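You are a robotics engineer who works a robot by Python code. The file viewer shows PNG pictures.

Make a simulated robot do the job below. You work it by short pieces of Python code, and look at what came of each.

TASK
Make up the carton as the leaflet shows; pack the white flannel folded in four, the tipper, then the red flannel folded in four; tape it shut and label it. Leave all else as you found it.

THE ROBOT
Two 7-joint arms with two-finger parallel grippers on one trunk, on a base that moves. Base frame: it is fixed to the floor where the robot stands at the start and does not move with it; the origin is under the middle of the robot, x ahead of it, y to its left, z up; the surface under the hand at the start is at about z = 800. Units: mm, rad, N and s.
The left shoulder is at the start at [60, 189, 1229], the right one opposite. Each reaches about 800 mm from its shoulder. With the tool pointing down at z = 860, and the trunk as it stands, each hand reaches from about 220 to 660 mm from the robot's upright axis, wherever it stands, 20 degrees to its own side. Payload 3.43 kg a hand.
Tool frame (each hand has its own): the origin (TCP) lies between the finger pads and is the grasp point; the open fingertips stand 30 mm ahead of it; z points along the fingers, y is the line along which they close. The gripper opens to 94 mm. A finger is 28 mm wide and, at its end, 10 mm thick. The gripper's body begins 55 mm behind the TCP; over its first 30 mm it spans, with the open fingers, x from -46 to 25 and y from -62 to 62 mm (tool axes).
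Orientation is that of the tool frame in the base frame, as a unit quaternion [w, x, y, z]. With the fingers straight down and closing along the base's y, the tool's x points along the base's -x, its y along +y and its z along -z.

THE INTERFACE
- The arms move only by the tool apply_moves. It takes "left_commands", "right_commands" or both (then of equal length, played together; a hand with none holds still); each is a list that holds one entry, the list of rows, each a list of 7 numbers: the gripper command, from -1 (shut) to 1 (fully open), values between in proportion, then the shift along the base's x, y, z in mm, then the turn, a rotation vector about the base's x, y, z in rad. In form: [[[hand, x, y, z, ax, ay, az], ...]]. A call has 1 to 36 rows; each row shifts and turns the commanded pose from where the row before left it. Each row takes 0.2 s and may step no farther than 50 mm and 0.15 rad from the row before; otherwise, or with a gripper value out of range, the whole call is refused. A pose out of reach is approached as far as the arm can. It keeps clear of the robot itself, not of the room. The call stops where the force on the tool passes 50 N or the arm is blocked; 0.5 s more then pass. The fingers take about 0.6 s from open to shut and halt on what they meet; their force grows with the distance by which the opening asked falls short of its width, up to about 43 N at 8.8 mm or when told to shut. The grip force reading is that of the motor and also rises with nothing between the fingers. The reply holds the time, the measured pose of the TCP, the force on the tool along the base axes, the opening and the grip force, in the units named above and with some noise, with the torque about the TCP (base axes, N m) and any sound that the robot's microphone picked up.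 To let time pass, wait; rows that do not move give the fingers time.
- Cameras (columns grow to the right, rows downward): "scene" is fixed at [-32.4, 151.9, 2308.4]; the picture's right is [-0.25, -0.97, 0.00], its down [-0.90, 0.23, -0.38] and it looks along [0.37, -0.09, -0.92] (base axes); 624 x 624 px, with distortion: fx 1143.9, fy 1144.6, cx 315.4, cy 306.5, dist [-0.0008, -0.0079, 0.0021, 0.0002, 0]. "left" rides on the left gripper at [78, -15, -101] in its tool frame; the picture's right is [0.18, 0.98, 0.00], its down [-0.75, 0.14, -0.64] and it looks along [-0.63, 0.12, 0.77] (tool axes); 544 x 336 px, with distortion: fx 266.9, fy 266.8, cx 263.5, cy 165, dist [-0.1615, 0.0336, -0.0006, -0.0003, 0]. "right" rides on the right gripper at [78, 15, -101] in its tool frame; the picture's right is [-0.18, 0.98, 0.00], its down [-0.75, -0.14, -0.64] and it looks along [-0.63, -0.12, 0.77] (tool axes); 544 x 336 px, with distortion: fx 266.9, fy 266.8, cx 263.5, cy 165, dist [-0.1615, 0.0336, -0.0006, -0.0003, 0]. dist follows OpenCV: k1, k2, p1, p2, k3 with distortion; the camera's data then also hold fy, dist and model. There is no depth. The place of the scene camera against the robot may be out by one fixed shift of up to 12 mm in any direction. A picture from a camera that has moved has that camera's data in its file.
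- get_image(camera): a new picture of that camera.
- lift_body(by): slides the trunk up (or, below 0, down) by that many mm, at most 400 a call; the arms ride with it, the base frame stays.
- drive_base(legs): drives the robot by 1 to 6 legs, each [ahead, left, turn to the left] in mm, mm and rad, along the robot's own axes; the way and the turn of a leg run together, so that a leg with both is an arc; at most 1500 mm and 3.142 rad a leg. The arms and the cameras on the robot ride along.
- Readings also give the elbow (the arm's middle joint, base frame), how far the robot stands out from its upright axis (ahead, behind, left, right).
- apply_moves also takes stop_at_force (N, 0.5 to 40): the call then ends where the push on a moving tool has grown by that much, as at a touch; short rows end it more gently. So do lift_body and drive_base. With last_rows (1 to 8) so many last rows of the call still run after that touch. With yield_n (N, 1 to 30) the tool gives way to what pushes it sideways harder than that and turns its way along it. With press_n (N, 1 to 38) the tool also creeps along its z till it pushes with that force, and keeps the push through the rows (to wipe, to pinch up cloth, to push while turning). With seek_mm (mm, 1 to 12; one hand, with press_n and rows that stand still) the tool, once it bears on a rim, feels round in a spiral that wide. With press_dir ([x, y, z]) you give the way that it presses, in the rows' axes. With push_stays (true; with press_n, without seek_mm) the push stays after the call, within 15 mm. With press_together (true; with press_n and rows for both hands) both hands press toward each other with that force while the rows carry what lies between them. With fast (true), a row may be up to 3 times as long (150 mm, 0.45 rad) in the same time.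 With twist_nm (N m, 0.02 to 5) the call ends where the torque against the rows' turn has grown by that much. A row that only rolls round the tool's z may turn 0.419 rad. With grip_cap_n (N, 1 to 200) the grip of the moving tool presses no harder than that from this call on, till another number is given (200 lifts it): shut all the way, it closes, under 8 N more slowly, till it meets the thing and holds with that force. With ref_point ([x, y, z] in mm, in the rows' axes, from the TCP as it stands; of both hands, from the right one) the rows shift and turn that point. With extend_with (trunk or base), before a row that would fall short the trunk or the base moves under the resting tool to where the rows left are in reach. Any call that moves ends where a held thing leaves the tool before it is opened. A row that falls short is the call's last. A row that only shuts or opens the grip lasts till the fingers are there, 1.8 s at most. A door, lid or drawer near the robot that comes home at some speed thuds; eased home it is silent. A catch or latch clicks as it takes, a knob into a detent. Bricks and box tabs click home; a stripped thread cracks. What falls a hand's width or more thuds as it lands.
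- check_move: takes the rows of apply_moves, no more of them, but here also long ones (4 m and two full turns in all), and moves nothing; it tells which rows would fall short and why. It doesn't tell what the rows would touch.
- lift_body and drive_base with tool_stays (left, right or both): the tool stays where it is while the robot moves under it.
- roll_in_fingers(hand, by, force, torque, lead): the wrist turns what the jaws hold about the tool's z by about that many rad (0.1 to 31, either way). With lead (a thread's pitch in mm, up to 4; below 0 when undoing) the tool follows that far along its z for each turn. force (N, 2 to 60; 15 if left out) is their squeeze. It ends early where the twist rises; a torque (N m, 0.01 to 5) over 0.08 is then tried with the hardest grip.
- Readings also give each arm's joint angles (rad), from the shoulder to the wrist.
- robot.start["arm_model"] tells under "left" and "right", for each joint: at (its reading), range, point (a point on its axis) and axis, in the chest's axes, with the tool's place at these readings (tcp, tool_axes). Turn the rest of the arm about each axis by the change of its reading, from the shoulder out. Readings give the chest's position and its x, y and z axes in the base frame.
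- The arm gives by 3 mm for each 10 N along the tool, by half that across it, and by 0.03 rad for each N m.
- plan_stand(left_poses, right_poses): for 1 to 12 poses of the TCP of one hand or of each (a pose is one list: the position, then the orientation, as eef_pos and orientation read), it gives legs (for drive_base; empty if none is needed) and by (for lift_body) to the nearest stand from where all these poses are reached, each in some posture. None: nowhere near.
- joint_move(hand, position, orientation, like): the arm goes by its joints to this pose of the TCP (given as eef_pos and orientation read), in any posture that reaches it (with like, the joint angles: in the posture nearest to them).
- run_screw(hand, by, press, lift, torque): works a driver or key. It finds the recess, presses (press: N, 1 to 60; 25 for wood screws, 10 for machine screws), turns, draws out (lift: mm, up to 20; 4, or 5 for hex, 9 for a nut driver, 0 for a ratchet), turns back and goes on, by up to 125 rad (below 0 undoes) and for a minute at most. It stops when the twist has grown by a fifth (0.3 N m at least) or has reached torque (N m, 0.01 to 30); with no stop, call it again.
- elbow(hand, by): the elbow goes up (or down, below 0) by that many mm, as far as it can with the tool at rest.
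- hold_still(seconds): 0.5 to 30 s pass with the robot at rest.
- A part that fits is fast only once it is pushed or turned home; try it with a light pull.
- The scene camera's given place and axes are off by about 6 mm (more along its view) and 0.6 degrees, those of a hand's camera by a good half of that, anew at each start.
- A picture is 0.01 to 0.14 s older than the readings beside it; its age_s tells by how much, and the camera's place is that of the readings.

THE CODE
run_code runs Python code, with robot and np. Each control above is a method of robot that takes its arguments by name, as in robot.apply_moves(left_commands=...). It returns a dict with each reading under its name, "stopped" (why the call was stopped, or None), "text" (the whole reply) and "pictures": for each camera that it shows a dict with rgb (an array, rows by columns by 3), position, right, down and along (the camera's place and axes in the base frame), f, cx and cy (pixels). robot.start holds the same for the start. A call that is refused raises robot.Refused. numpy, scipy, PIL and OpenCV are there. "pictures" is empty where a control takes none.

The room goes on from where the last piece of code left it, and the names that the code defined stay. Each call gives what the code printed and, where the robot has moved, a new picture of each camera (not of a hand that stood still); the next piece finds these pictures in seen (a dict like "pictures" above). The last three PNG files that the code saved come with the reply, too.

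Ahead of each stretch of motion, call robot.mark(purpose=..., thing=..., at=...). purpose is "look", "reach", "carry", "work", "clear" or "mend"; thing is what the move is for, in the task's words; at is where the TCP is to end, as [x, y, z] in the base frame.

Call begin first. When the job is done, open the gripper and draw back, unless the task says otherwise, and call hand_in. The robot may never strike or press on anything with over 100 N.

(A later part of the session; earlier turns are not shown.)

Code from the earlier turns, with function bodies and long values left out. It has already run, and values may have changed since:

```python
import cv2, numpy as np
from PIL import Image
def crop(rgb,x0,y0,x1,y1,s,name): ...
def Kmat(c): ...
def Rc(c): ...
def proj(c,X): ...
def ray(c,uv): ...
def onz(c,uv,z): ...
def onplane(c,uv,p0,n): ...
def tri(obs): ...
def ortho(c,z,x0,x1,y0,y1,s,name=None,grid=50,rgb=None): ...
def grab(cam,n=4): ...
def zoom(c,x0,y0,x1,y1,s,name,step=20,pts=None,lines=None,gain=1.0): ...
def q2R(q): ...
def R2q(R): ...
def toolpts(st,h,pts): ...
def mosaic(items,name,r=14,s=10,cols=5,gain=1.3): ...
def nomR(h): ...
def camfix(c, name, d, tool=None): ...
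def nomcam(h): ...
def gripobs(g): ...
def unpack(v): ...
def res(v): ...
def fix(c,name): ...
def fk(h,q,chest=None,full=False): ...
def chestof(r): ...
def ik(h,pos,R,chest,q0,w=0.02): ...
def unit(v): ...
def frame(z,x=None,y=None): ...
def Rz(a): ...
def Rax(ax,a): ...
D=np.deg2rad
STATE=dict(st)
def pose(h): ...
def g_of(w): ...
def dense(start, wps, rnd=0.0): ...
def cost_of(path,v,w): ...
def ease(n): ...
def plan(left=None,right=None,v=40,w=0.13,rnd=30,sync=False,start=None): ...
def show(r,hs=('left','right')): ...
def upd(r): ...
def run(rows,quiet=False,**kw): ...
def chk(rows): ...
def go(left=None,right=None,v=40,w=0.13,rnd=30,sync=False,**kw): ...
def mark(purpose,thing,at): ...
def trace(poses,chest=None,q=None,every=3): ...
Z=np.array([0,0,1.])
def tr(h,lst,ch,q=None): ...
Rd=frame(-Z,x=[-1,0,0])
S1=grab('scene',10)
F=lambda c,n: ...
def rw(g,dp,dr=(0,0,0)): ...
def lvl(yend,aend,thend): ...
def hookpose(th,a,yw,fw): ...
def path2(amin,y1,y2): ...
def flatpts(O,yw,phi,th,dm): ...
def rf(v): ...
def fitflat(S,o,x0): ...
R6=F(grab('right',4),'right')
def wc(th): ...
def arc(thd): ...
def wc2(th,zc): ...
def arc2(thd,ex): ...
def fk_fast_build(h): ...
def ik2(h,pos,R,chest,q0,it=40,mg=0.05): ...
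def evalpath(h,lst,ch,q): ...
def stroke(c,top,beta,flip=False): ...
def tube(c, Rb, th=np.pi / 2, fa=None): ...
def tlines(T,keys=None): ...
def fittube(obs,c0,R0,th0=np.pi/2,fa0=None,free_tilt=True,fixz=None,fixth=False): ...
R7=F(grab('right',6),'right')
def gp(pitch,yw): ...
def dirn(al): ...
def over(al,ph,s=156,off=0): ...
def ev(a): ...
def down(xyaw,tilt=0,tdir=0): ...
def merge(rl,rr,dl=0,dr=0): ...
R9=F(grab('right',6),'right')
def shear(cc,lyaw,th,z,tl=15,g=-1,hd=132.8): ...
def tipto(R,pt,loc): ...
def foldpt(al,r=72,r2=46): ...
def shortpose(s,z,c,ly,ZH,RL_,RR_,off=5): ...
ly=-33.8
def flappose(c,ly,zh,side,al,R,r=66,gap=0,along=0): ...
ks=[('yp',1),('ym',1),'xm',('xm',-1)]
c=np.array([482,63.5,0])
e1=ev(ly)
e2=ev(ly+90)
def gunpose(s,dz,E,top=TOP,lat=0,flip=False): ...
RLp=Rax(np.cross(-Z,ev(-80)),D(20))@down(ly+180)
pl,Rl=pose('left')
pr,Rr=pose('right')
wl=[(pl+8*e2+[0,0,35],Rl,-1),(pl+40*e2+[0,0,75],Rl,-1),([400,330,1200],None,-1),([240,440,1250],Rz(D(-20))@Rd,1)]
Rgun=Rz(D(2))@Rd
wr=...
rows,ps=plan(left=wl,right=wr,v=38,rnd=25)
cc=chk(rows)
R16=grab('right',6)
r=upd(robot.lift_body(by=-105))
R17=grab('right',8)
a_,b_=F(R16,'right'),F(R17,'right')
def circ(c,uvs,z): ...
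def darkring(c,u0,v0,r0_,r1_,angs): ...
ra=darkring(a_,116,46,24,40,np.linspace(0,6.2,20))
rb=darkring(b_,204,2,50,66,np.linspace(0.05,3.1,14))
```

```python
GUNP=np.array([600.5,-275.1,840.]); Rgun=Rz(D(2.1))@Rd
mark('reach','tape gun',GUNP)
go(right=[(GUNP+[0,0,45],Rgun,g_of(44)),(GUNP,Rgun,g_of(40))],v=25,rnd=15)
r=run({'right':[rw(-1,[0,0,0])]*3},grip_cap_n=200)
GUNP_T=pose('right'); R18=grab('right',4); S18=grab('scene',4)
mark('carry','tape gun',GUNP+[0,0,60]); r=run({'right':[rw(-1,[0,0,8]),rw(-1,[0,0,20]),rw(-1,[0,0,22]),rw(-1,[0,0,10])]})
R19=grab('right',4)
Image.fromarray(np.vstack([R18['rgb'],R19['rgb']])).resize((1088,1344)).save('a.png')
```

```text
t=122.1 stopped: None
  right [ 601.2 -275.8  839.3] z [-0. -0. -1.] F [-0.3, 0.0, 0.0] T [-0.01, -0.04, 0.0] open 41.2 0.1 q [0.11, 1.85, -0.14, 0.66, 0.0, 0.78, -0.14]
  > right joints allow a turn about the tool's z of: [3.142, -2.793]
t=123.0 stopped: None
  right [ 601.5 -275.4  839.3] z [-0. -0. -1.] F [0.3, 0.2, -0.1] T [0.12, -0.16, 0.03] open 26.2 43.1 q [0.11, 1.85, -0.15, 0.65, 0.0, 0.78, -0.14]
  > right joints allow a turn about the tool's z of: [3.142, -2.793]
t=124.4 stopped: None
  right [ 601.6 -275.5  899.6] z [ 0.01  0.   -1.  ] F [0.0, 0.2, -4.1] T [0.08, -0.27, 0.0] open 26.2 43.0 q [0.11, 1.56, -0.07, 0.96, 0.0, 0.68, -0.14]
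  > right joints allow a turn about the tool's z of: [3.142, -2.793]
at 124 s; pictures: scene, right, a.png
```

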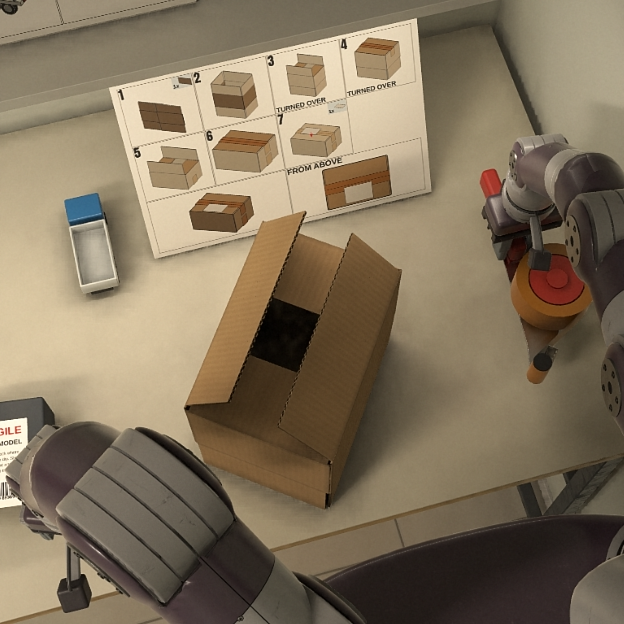

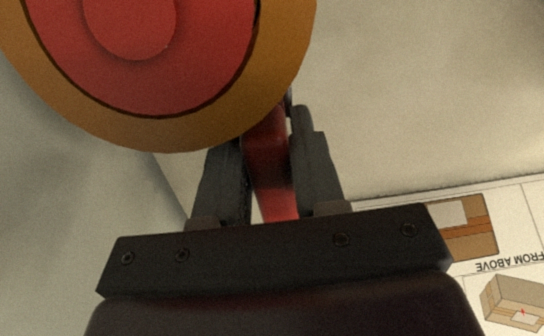

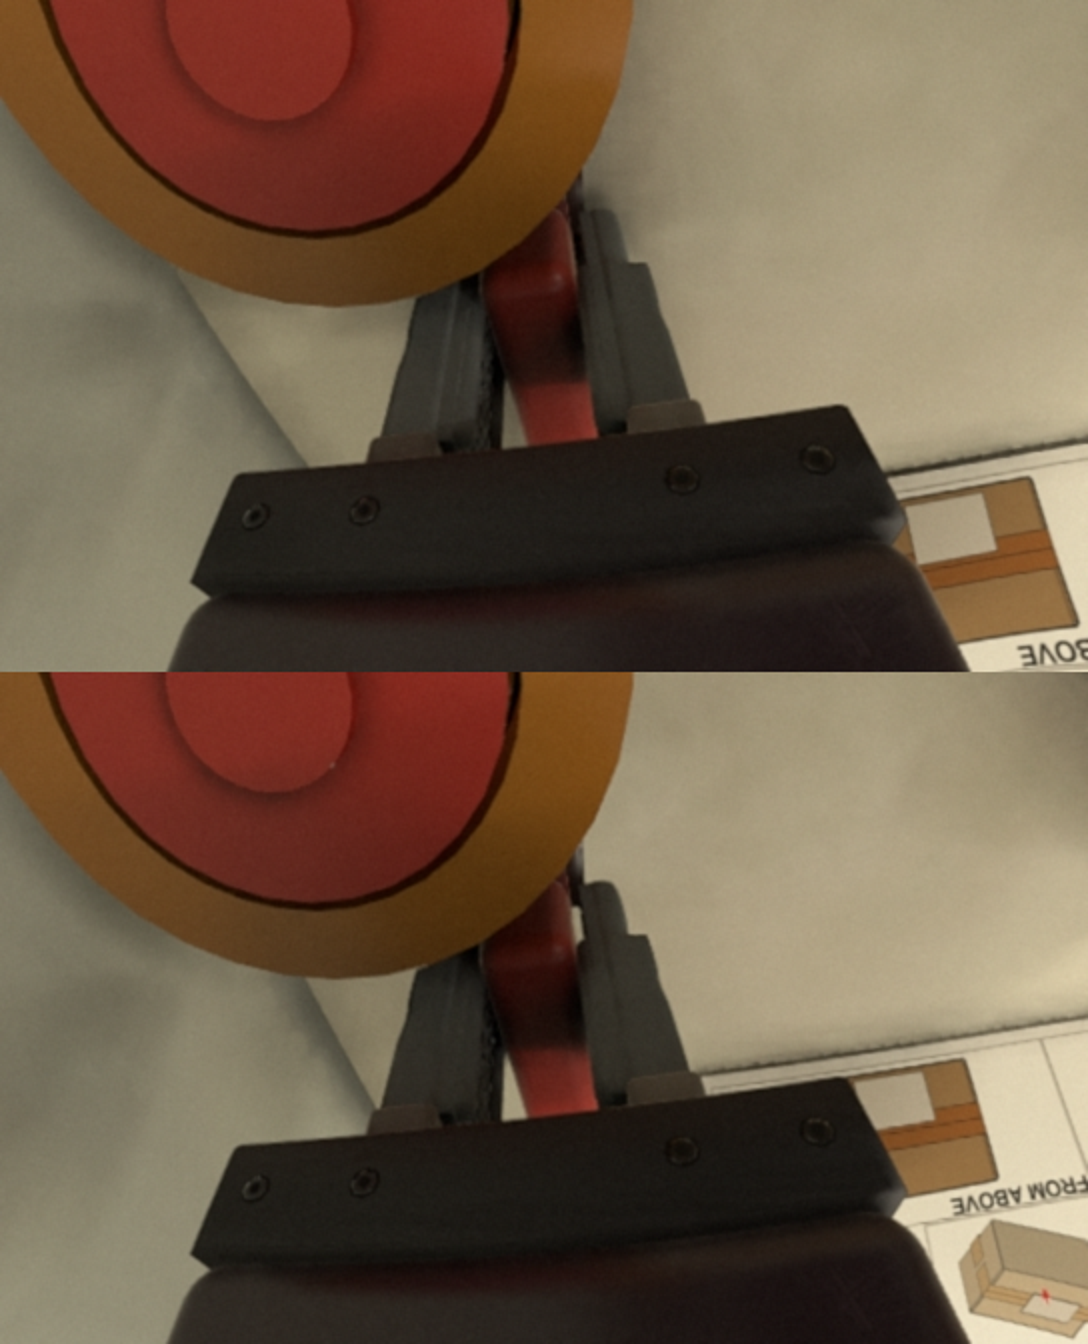

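```python
RC=np.array([185.4,30,9.3]); p,R=pose('right')
def pitchup(R,az,a): return Rax(ev(az-90),D(a))@R
Rend=gunpose(175,-52,92)[1]; print(gunpose(175,-52,92)[0],Rend)
for az in (-6,-3,-9):
    wr=[([590,-272,960],pitchup(R,az,15),-1),([590,-270,1060],pitchup(R,az,60),-1),([620,-250,1140],Rz(D(25))@pitchup(R,az,88),-1),([655,-232,1175],Rend,-1)]
    rows,ps=plan(right=wr,v=35,w=0.11,rnd=0); cc=chk(rows)
    if 'every row' in cc['text']: break
if 'every row' in cc['text']:
    mark('carry','tape gun',wr[-1][0]); r=run(rows)
```

```text
[ 652.54   -61.858 1157.24 ] [[-0.029 -0.83   0.556]
 [ 0.019  0.556  0.831]
 [-0.999  0.035  0.   ]]
23 rows: every row is in reach
t=129.2 stopped: stopped in row 22 (right hand): the arm was blocked; the commanded pose is now the measured one
  right [ 641.5 -236.5 1161.8] z [ 0.73  0.68 -0.04] F [-1.2, 1.5, -2.3] T [-0.11, 0.3, -0.3] open 26.2 42.5 q [0.38, 1.0, 0.29, 1.43, -1.18, -1.36, 0.38]
  > right joints allow a turn about the tool's z of: [2.618, -3.491]
  > the right wrist leant on something, up to 18 N
  > stops so far: 1
  > stopped in row 22 (right hand): the arm was blocked; the commanded pose is now the measured one
at 129 s; pictures: scene, right
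```

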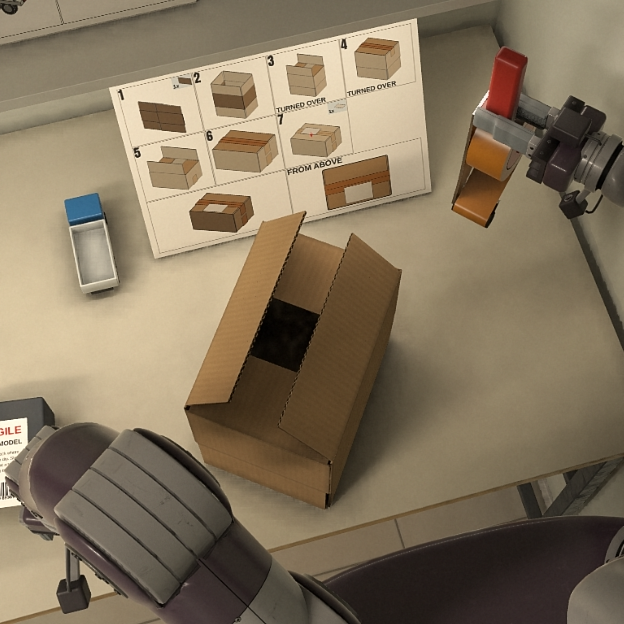

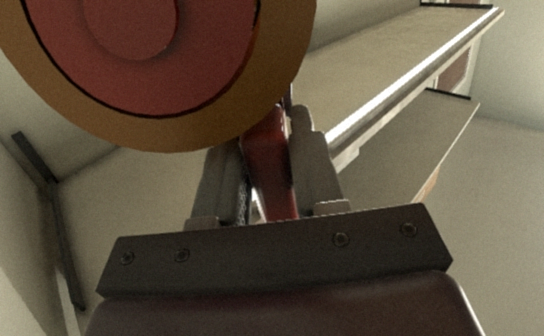

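```python
HANDPTS=np.array([[x,y,z] for x in(-46,25) for y in(-62,62) for z in(-55,-85)]+[[x,y,30] for x in(-14,14) for y in(-12,12)]+[[100,0,-101],[100,0,-135],[78,30,-115],[78,-30,-115]],float)
def roomgap(P,rad):
    P=np.atleast_2d(P); g={}
    g['wall']=(P[:,1]+415-rad).min()
    m=P[:,0]>270-np.max(rad); g['table']=((P[:,2]-800-rad)[m]).min() if m.any() else 999
    g['back']=(735+np.clip(P[:,2]-800,0,200)*0.5-P[:,0]-rad).min()
    return g
def boxdist(P,lo,hi): return np.linalg.norm(np.maximum(0,np.maximum(lo-P,P-hi)),axis=1)
def armspheres(h,p,R,q,ch,extra=None):
    q,e1_,e2_,pts=ik2(h,p,R,ch,q)
    P=[np.linspace(pts[1],pts[2],3),np.linspace(pts[2],pts[3],3),np.linspace(pts[3],pts[5],6),p+np.outer([-165,-130],R[:,2]),p+HANDPTS@R.T]
    rad=np.concatenate([[62]*6,[60,55,50,48,48,50],[45,42],[3]*len(HANDPTS)]).astype(float); P=np.vstack(P)
    if extra is not None: P=np.vstack([P,p+extra[:,:3]@R.T]); rad=np.concatenate([rad,extra[:,3]])
    return q,e1_+200*e2_,P,rad
HELD={'left':None,'right':np.array([[185.4,30,-4,14],[185.4,30,22,14],[80,-28,9,58],[-60,0,9,20],[-100,0,9,20],[140,10,9,32]],float)}
def safe(ps,ch=None,q=None,skip=0):
    ch=ch or chestof(STATE); n=len(next(iter(ps.values()))); qq={h:np.array((q or {}).get(h,STATE[h+'_joint angles'])) for h in('left','right')}; worst={}
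    for i in range(skip,n):
        S={}
        for h in('left','right'):
            p,R=ps[h][i][:2] if h in ps else pose(h)
            qq[h],e,P,rad=armspheres(h,p,R,qq[h],ch,HELD[h]); S[h]=(P,rad)
            if h in ps:
                g=roomgap(P,rad); g['disp']=(boxdist(P,np.array([395,390,800]),np.array([550,510,872]))-rad).min(); g['ik']=-e
                for k,v in g.items():
                    if v<worst.get((h,k),(1e9,))[0]: worst[(h,k)]=(round(float(v)),i)
        dd=(np.linalg.norm(S['left'][0][:,None]-S['right'][0][None],axis=2)-S['left'][1][:,None]-S['right'][1][None]).min()
        if dd<worst.get('arms',(1e9,))[0]: worst['arms']=(round(float(dd)),i)
    print('gaps',{k:v for k,v in worst.items() if v[0]<120 and not(k[1]=='ik' and v[0]>-3)}); return worst
SK=[(168,-52,88),(145,-52,88),(145,12,86),(60,12,84),(-30,12,80),(-90,12,55),(-145,12,38),(-145,-52,38),(-148,-52,70),(-170,60,70)]
RLs_=Rax(np.cross(-Z,e1),D(18))@down(ly+180)
for xb,yb,zt_ in((-55,165,1312),(-40,165,1312),(-40,140,1312),(-30,180,1312),(-55,140,1312)):
    ch=(np.array([xb,yb,zt_],float),np.eye(3))
    w,Q,PT=evalpath('right',[gunpose(*k)[:2] for k in SK],ch,[0,1,0.6,0.8,-1.0,-1.5,0.5])
    wl_,QL,PL_=evalpath('left',[(c-95*e1+[0,0,1150],RLs_),(c-105*e1+[0,0,1055],RLs_),(c-30*e1+75*e2+[0,0,1055],RLp)],ch,[0,0.6,0.7,1.3,0,0.3,0])
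    print(xb,yb,zt_,round(w),round(wl_),'wrist r',np.linalg.norm(PT[:,5,:2]-[xb,yb],axis=1).min().round(),'ext',np.linalg.norm(PT[:,5]-PT[:,1],axis=1).max().round(),'J6',Q[:,5].min().round(2),'L',QL[:,4:6].round(2).tolist())
```

```text
-55 165 1312 0 0 wrist r 230.0 ext 575.0 J6 -1.81 L [[0.05, 0.4], [0.12, 0.18], [0.48, 0.73]]
-40 165 1312 0 0 wrist r 218.0 ext 562.0 J6 -1.86 L [[0.04, 0.37], [0.11, 0.14], [0.5, 0.69]]
-40 140 1312 0 0 wrist r 204.0 ext 553.0 J6 -1.82 L [[0.09, 0.35], [0.25, 0.13], [0.5, 0.71]]
-30 180 1312 0 0 wrist r 219.0 ext 558.0 J6 -1.9 L [[0.0, 0.37], [0.0, 0.14], [0.52, 0.65]]
-55 140 1312 0 0 wrist r 217.0 ext 567.0 J6 -1.77 L [[0.1, 0.38], [0.24, 0.16], [0.49, 0.73]]
at 129 s; pictures: none, as the robot has not moved
```

```python
Sc=F(S1,'scene'); Rz5=F(grab('right',2),'right')
def line_xz(c,uv): 
    d_=ray(c,uv); return c['position'][[0,2]],d_[[0,2]]
def isect(a,b):
    tt=np.linalg.solve(np.c_[a[1],-b[1]],b[0]-a[0]); return a[0]+tt[0]*a[1]
print('shelf edge',isect(line_xz(Sc,(250,61)),line_xz(Rz5,(420,76))),isect(line_xz(Sc,(250,55)),line_xz(Rz5,(420,82))))
print('leaflet top',tri([(Sc,(109.5,87.5)),(F(R9,'right'),(290,217))]),tri([(Sc,(416.5,19)),(F(R9,'right'),(28,203))]))
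p,R=pose('right'); Rm=Rz(D(-36))@gunpose(175,-52,88)[1]
rows,ps=plan(right=[([728,-250,1165],Rm,-1)],v=25); safe(ps,skip=1); cc=chk(rows)
```

```text
shelf edge [ 708.304 1265.433] [ 707.682 1277.063]
leaflet top (array([ 870.391,  224.612, 1012.609]), [19.84839043276323, 19.848390432763058]) (array([ 849.856, -194.15 , 1081.31 ]), [1.351284015616181, 1.3512840156161414])
gaps {('right', 'wall'): (8, 1), ('right', 'back'): (30, 4)}
5 rows: every row is in reach
at 129 s; pictures: scene
```

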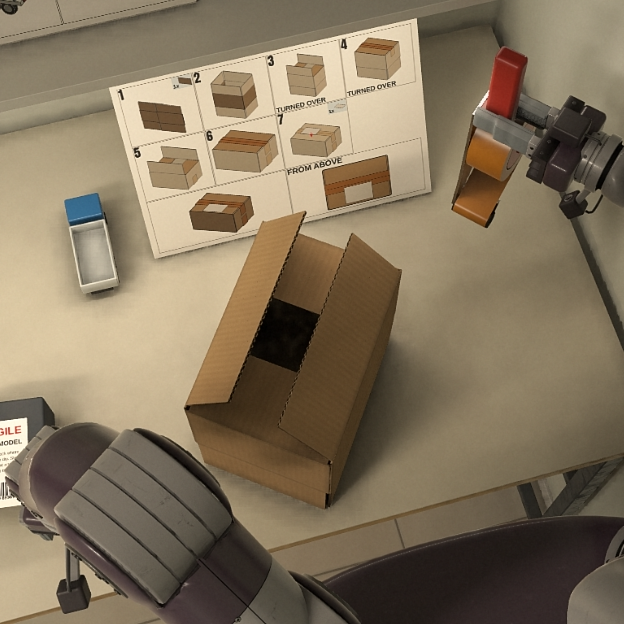

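```python
Image.fromarray(np.vstack([np.hstack([R6['rgb'],R7['rgb']]),np.hstack([Rz5['rgb'],R9['rgb']])])).resize((1632,1008)).save('a.png')
print(isect(line_xz(R6,(100,122)),line_xz(Rz5,(420,76))),isect(line_xz(R7,(225,62)),line_xz(Rz5,(420,76))),isect(line_xz(R7,(225,62)),line_xz(R6,(100,122))))
```

```text
[ 684.341 1236.521] [ 700.259 1255.727] [ 706.981 1257.155]
at 129 s; pictures: a.png
```

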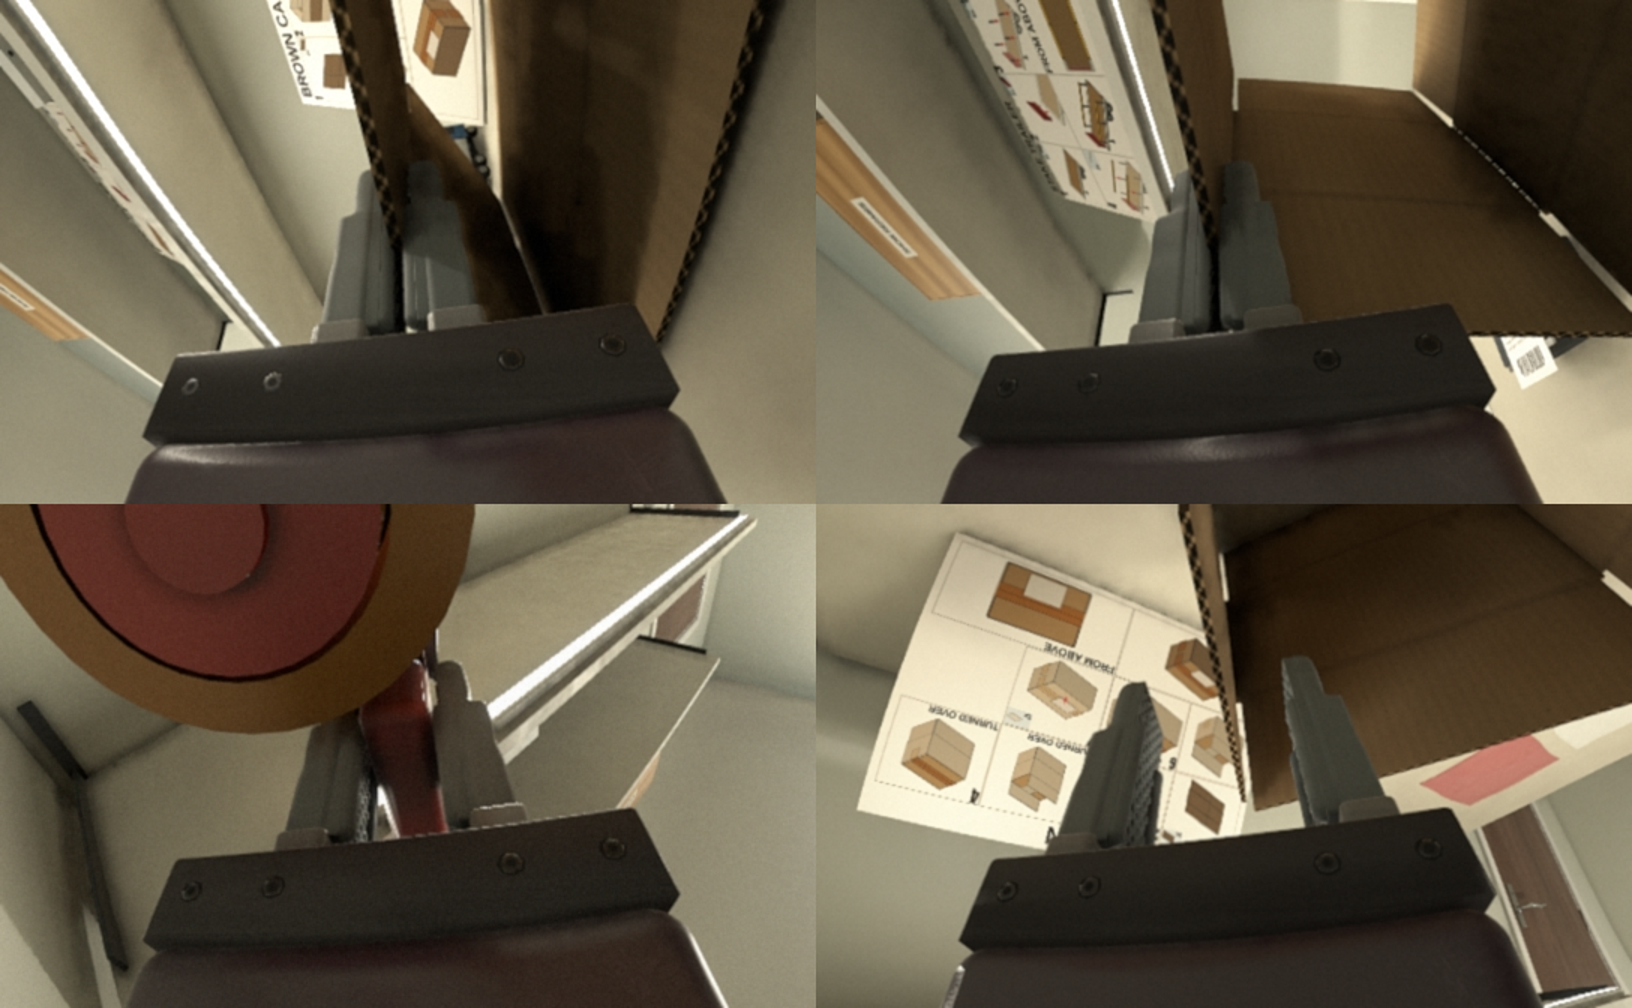

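```python
def roomgap(P,rad):
    P=np.atleast_2d(P); g={}
    g['wall']=(P[:,1]+415-rad).min()
    g['table']=(boxdist(P,np.array([278,-400,765]),np.array([1010,1200,800]))-rad).min()
    g['back']=(735+np.clip(P[:,2]-800,0,300)*0.38-P[:,0]-rad).min()
    g['shelf']=min((boxdist(P,np.array([682,-420,z0]),np.array([1100,1300,z1]))-rad).min() for z0,z1 in((1235,1300),(1560,1660)))
    return g
mark('carry','tape gun',gunpose(170,-52,82)[0])
r=upd(robot.drive_base(legs=[[0,170,0]])); print(r['robot x, y, heading'],r['stopped'])
rows,ps=plan(right=[gunpose(175,-52,82)],v=20); safe(ps); r=run(rows)
r=upd(robot.drive_base(legs=[[-66,22,0]],tool_stays='right')); show(r); print(r['robot x, y, heading'],r['chest position'])
```

```text
[19.9, 140.2, -0.001] None
gaps {('right', 'shelf'): (19, 0)}
t=132.7 stopped: None
  right [ 625.3  -45.2 1160.4] z [ 0.55  0.83 -0.  ] F [-1.5, 2.1, -2.1] T [-0.16, 0.32, -0.37] open 26.2 43.3 q [0.37, 1.08, 0.26, 1.32, -1.38, -1.47, 0.34]
  > right joints allow a turn about the tool's z of: [2.618, -3.491]
  > stops so far: 1
t=134.9 stopped: None
  left [ 212.   499.9 1143.6] z [-0. -0. -1.] F [0.6, 0.4, -0.3] T [-0.07, 0.09, 0.0] open 93.8 0.1 q [0.66, -0.08, 0.65, 2.15, 0.0, 0.43, -1.01]
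  right [ 625.9  -46.5 1160. ] z [ 0.56  0.83 -0.  ] F [-1.7, 2.1, -2.1] T [-0.16, 0.34, -0.37] open 26.2 43.2 q [0.37, 1.34, 0.09, 0.95, -1.4, -1.42, 0.61]
  > stops so far: 1
[-45.9, 162.8, 0.003] [-41.1, 162.2, 1308.3]
at 135 s; pictures: scene, right, left
```

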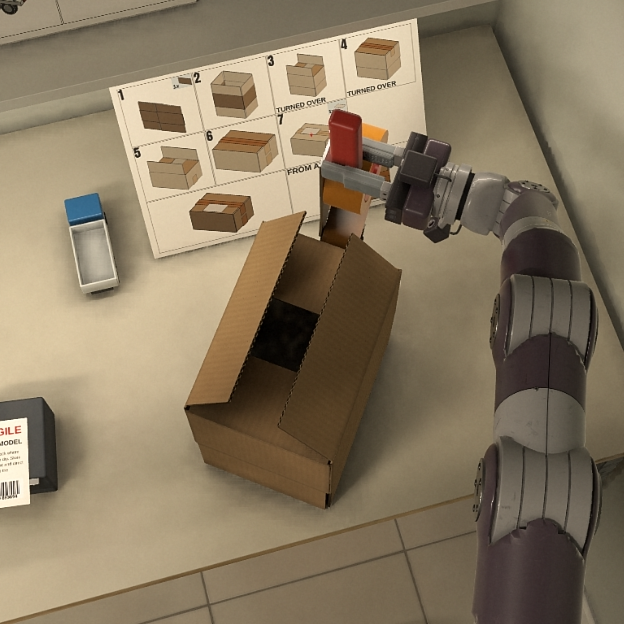

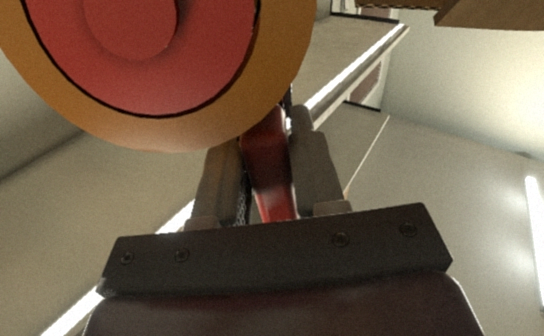

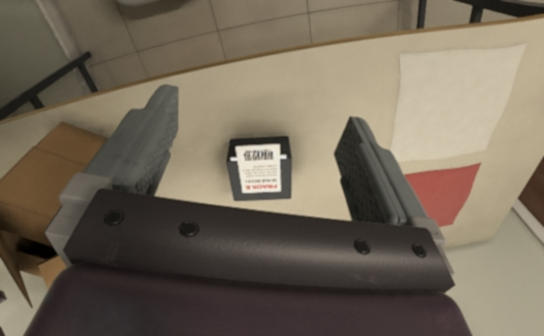

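```python
LT=np.array([14,0,30.])
pl_=tipto(RLs_,c-92*e1+[0,0,1108],LT)
rows,ps=plan(left=[(pl_+[-40,90,25],Rz(0.1)@RLs_,1),(pl_,RLs_,1)],v=40); safe(ps); cc=chk(rows)
if 'every row' in cc['text']:
    mark('reach','carton',pl_); r=run(rows)
    L20=F(grab('left',6),'left'); S20=F(grab('scene',6),'scene')
    T=tube([482,63.5,955.7],Rz(D(-33.9)),D(89.5),{('xm',1):D(92),('xp',1):D(92),('yp',1):D(40),('ym',1):D(40)})
    zoom(L20,0,0,544,336,2.5,'b.png',lines=tlines(T,ks)); zoom(S20,280,100,440,290,6,'a.png',step=10,gain=1.3,lines=[(c+[0,0,1025]+100*e1,c+[0,0,1025]+133*e1)])
```

```text
gaps {}
12 rows: every row is in reach
t=138.4 stopped: None
  left [ 407.7  112.7 1139.9] z [ 0.25 -0.18 -0.95] F [0.7, 0.3, -0.3] T [-0.06, 0.09, -0.03] open 93.8 0.1 q [-0.54, 0.4, 0.46, 1.65, 0.06, 0.31, -0.11]
  > left joints allow a turn about the tool's z of: [2.793, -2.967]
  > stops so far: 1
at 138 s; pictures: scene, left, b.png, a.png
```

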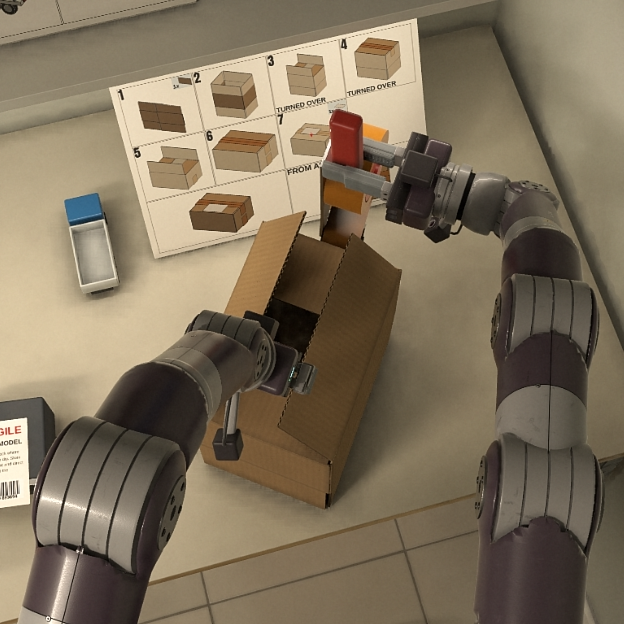

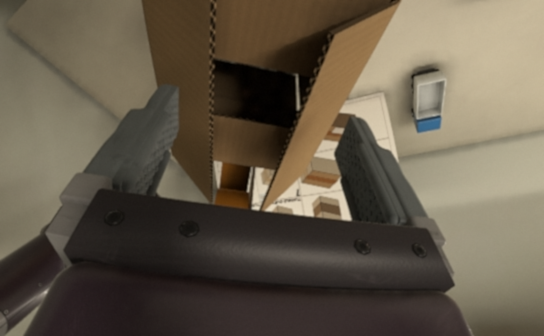

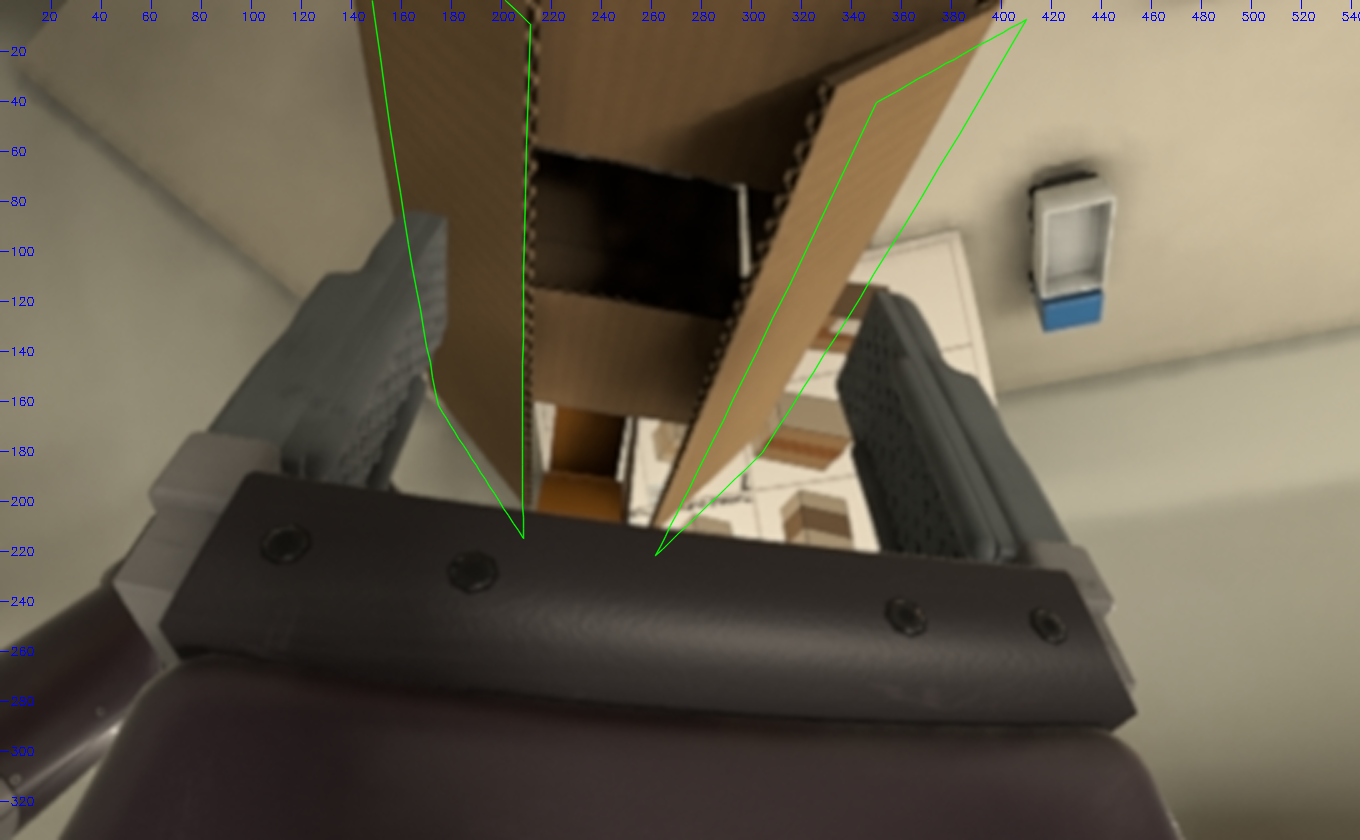

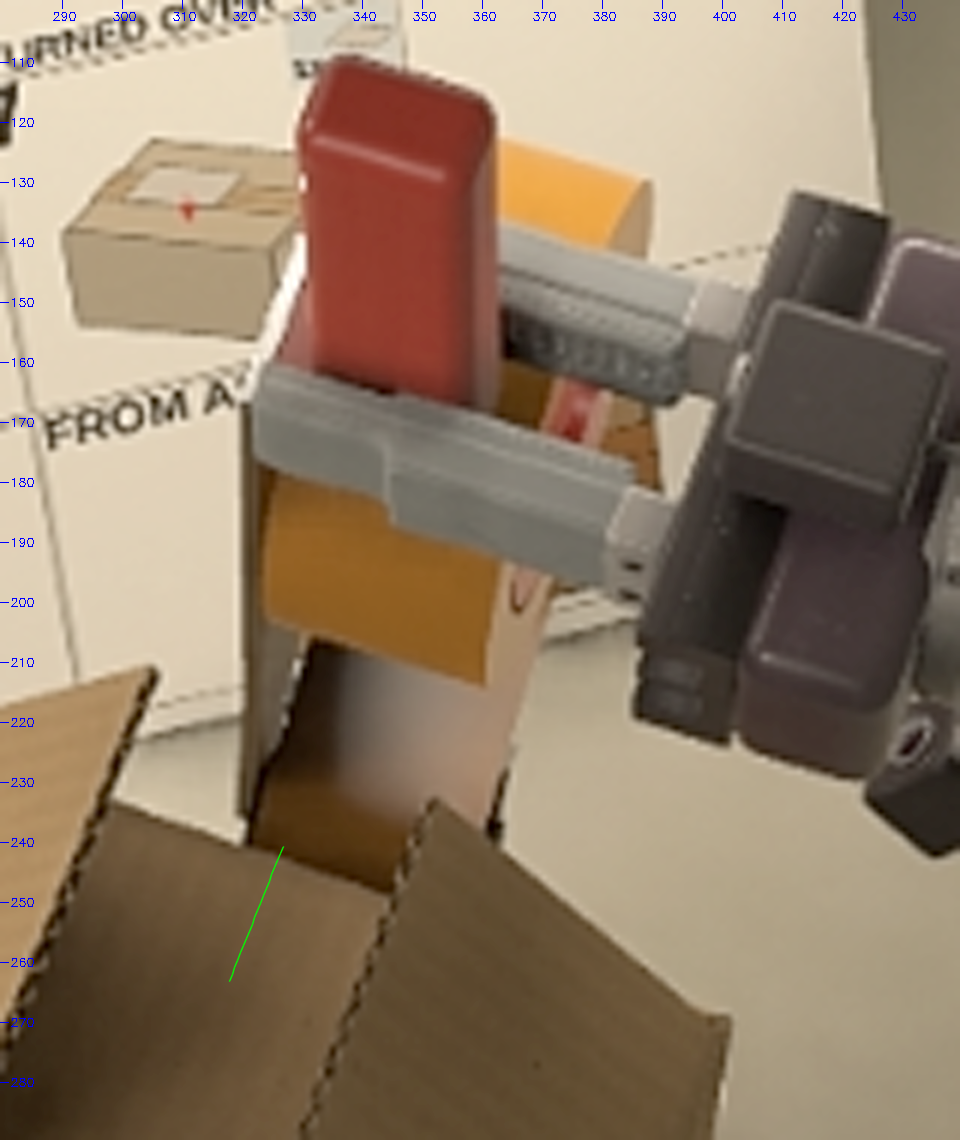

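```python
p,R=pose('left'); mark('work','carton',p+[0,0,-84])
r=go(left=[(p-4*e2+[0,0,-25],None,1),(p-4*e2+[0,0,-74],None,1)],v=12,rnd=5)
r=run({'left':[rw(1,[0,0,-2])]*10},stop_at_force=6)
p,R=pose('left'); print('tip',p+R@LT)
L21=F(grab('left',6),'left'); S21=F(grab('scene',6),'scene')
zoom(L21,100,60,400,240,4.5,'b.png',step=10,gain=1.3); zoom(S21,230,190,420,420,5,'a.png',step=10,gain=1.3)
```

```text
t=140.4 stopped: None
  left [ 406.3  108.9 1070.3] z [ 0.26 -0.17 -0.95] F [0.2, 0.4, 10.4] T [0.05, 0.14, -0.04] open 93.5 0.1 q [-0.55, 0.55, 0.54, 1.59, 0.09, 0.15, -0.13]
  > left joints allow a turn about the tool's z of: [2.793, -3.142]
  > stops so far: 1
t=142.8 stopped: None
  left [ 406.3  109.1 1052.6] z [ 0.26 -0.17 -0.95] F [-1.0, 0.3, 14.8] T [0.05, 0.22, -0.01] open 92.5 0.0 q [-0.55, 0.59, 0.55, 1.56, 0.12, 0.12, -0.16]
  > left joints allow a turn about the tool's z of: [2.793, -3.491]
  > stops so far: 1
tip [ 403.098  111.302 1019.723]
at 143 s; pictures: scene, left, b.png, a.png
```

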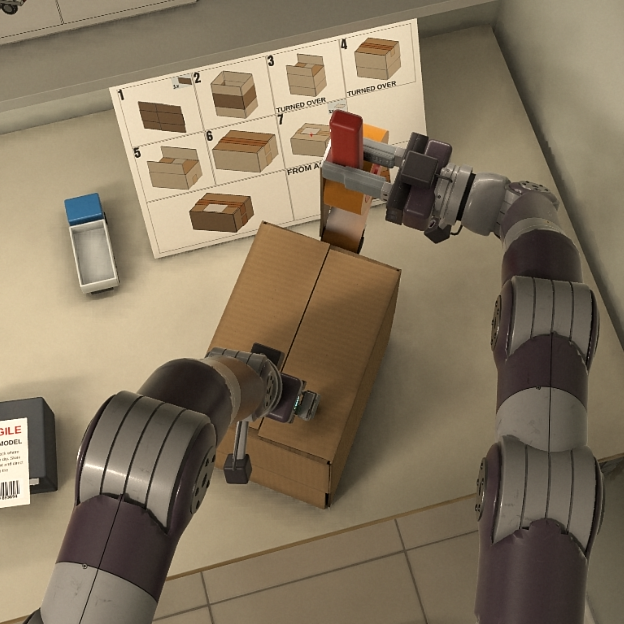

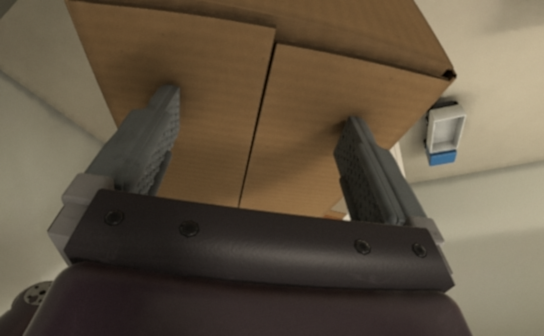

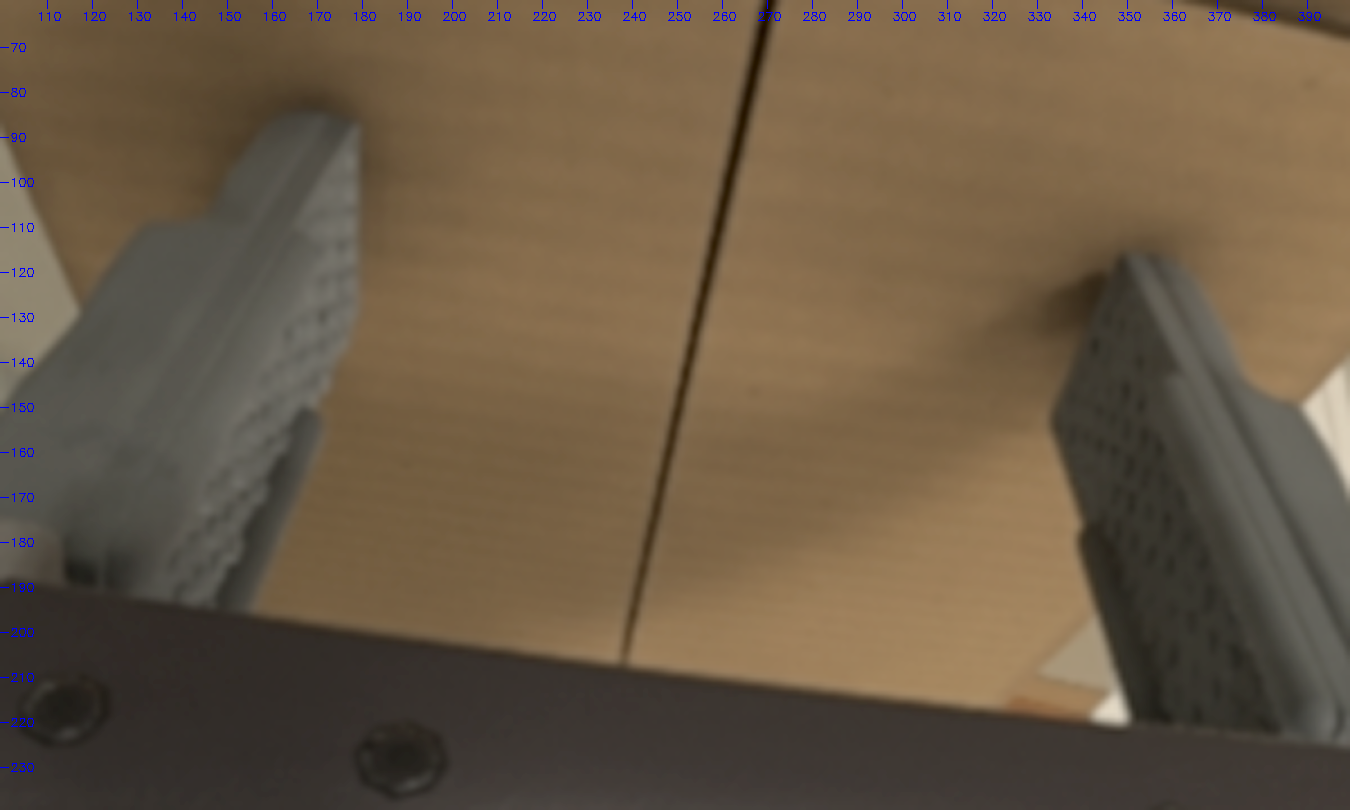

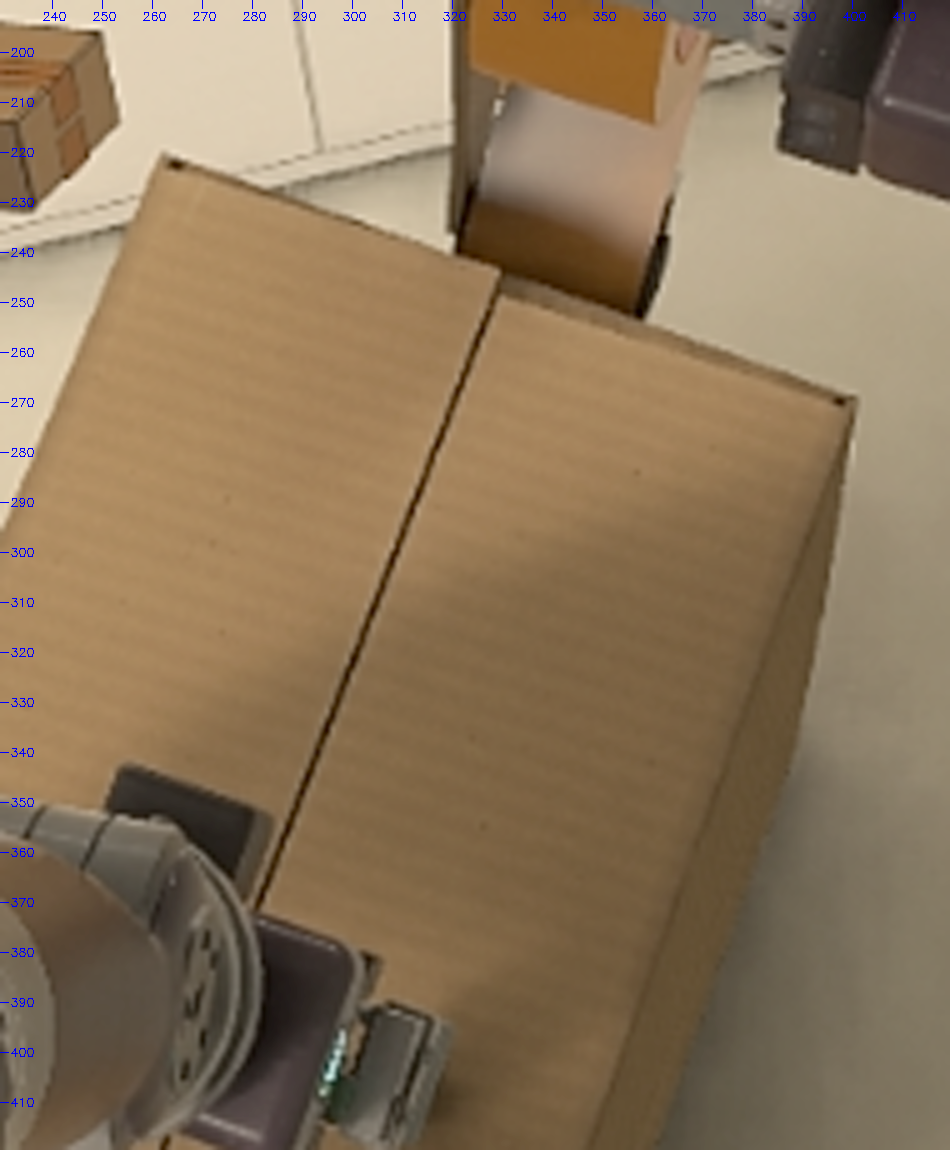

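```python
r=run({'left':[rw(1,[0,0,0])]*4},press_n=18,press_dir=[0,0,-1],push_stays=True)
def gunlines(p,R):
    L=[]; 
    for (cx,cy),rad in(((185.4,30),12),((185.4-107.3*0.9994+54.5*0.035,30-107.3*0.035-54.5),54.6)):
        for zz in (9.3-24.5,9.3+24.5):
            P=[p+R@np.array([cx+rad*np.cos(a),cy+rad*np.sin(a),zz]) for a in np.linspace(0,2*np.pi,25)]; L+=list(zip(P[:-1],P[1:]))
    return L
S21=F(grab('scene',6),'scene'); p,R=pose('right')
zoom(S21,290,100,420,290,6,'a.png',step=10,gain=1.3,lines=gunlines(p,R),pts=[p+R@np.array([x,y,30]) for x in(-14,14) for y in(-23,23)])
a_,b_=onz(S21,(329.5,245),1025),onz(S21,(281,372),1025); print(a_,b_,(a_-c)@e2,(b_-c)@e2,(a_-c)@e1,np.degrees(np.arctan2(*(a_-b_)[[1,0]])))
print([((onz(S21,u,1022)-c)@e1,(onz(S21,u,1022)-c)@e2) for u in((262,220.5),(401,269))])
L21=F(grab('left',4),'left'); zt=pose('left')[0][2]-33
print([((onz(L21,u,zt)-c)@e1,(onz(L21,u,zt)-c)@e2) for u in((274,44),(238.5,206))])
```

```text
t=143.9 stopped: None
  left [ 406.4  108.8 1051.6] z [ 0.26 -0.17 -0.95] F [-1.5, 0.6, 17.0] T [0.04, 0.22, 0.01] open 92.5 0.0 q [-0.55, 0.6, 0.55, 1.56, 0.13, 0.12, -0.17]
  > left joints allow a turn about the tool's z of: [2.793, -3.491]
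  > stops so far: 1
[ 585.708  -12.366 1025.   ] [ 436.963   84.511 1025.   ] -5.351181535789311 -7.59343984031905 128.38405463357162 -33.07624173643548
[(np.float64(133.3657397741183), np.float64(86.70733550268645)), (np.float64(128.62342322902643), np.float64(-99.09808892468966))]
[(np.float64(-124.08184007927018), np.float64(-7.3409946203584076)), (np.float64(54.07276800929577), np.float64(-5.66570651586967))]
at 144 s; pictures: scene, a.png
```

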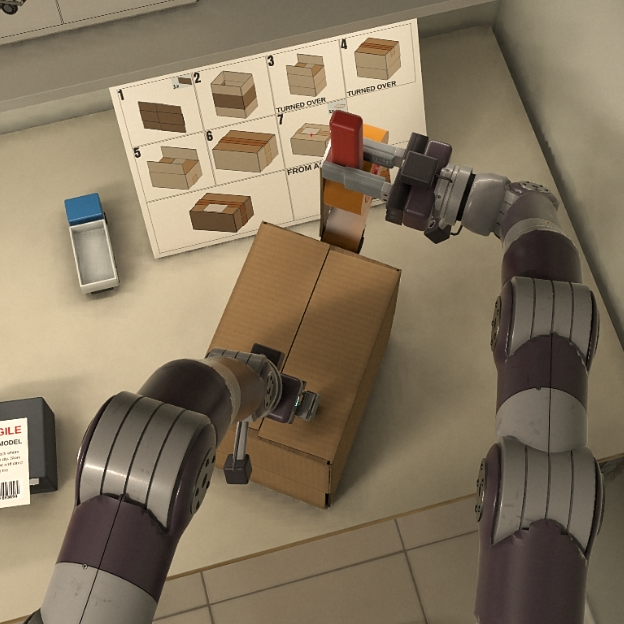

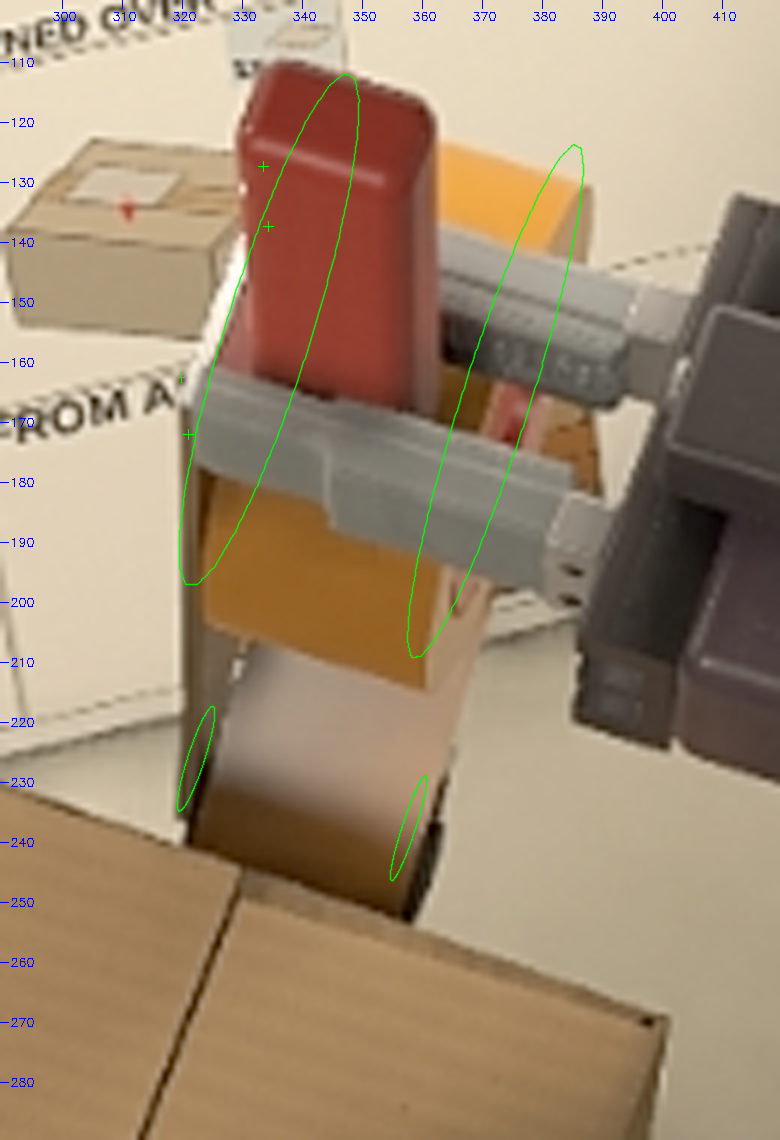

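```python
c=c-3.3*e2; ly=-33.1; e1=ev(ly); e2=ev(ly+90); TOP=1033
def gunpose(s,dz,E,top=None,lat=0):
    top=TOP if top is None else top
    h=-e1*np.cos(D(E))+Z*np.sin(D(E)); rc=c+s*e1+lat*e2+[0,0,top+dz]; R=frame(e2,x=-h); return rc-R@RC,R,-1
def roller():
    p,R=pose('right'); x=p+R@RC-c; return np.array([x@e1,x@e2,x[2]-TOP]).round(1)
mark('reach','tape gun',gunpose(147,-55,82)[0])
go(right=[gunpose(158,-55,82)],v=12); F0=np.array(STATE['right_force'])
r=run({'right':[rw(-1,-2*e1)]*10},stop_at_force=4); print(roller(),np.array(r['right_force'])-F0)
r=run({'right':[rw(-1,[0,0,0])]*5},press_n=4,press_dir=(-e1).tolist(),push_stays=True); print(roller(),np.array(r['right_force'])-F0,r['left_force'])
```

```text
t=145.4 stopped: None
  right [ 611.3  -34.8 1166.4] z [ 0.55  0.84 -0.01] F [-1.5, 1.9, -2.0] T [-0.18, 0.33, -0.34] open 26.2 43.5 q [0.35, 1.25, 0.18, 1.01, -1.4, -1.42, 0.56]
  > right joints allow a turn about the tool's z of: [2.443, -3.665]
  > stops so far: 1
t=147.2 stopped: stopped in row 6 (right hand): the force on the tool changed by as much as was asked; the commanded pose now lies on the row's line, as far along as the tool got
  right [ 605.1  -30.6 1165.8] z [ 0.55  0.84 -0.01] F [-0.1, 1.2, -2.0] T [-0.34, 0.09, -0.37] open 26.2 42.7 q [0.35, 1.22, 0.2, 1.04, -1.4, -1.42, 0.51]
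  > right joints allow a turn about the tool's z of: [2.443, -3.665]
  > heard: rip
  > stops so far: 1
  > stopped in row 6 (right hand): the force on the tool changed by as much as was asked; the commanded pose now lies on the row's line, as far along as the tool got
[153.5   0.  -55.1] [ 1.4 -0.7  0. ]
t=148.3 stopped: None
  right [ 603.2  -29.7 1166.7] z [ 0.55  0.84 -0.  ] F [1.7, -0.4, -1.9] T [-0.63, -0.3, -0.45] open 26.2 42.9 q [0.35, 1.2, 0.21, 1.06, -1.39, -1.43, 0.48]
  > right joints allow a turn about the tool's z of: [2.443, -3.665]
  > stops so far: 1
[153.3   0.3 -54.1] [ 3.2 -2.3  0.1] [-1.9, 1.1, 17.1]
at 148 s; pictures: scene, right
```

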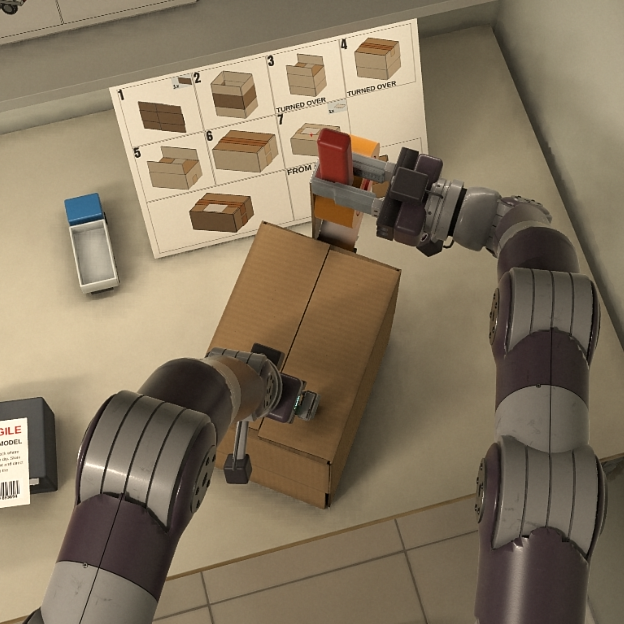

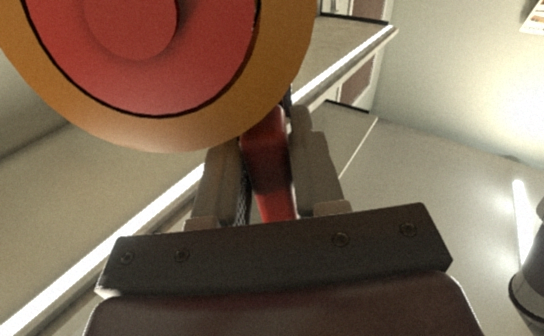

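```python
mark('work','tape',gunpose(153,-8,82)[0])
r=run({'right':[rw(-1,[0,0,3])]+[rw(-1,[0,0,6])]*7+[rw(-1,[0,0,2])]},press_n=5,press_dir=(-e1).tolist(),push_stays=True); print(roller(),np.array(r['right_force'])-F0,r['left_force'])
Sx=grab('scene',4); zoom(Sx,280,100,420,290,6,'a.png',step=10,gain=1.3)
```

```text
t=150.5 stopped: None
  right [ 601.4  -28.5 1213.7] z [ 0.55  0.84 -0.  ] F [2.5, -0.9, -1.1] T [-0.7, -0.46, -0.47] open 26.2 43.5 q [0.35, 1.07, 0.22, 1.15, -1.4, -1.42, 0.52]
  > right joints allow a turn about the tool's z of: [2.443, -3.665]
  > heard: rip
  > stops so far: 1
[151.7   0.3  -7.1] [ 4.  -2.8  0.9] [-1.8, 1.1, 17.1]
at 150 s; pictures: scene, right, a.png
```

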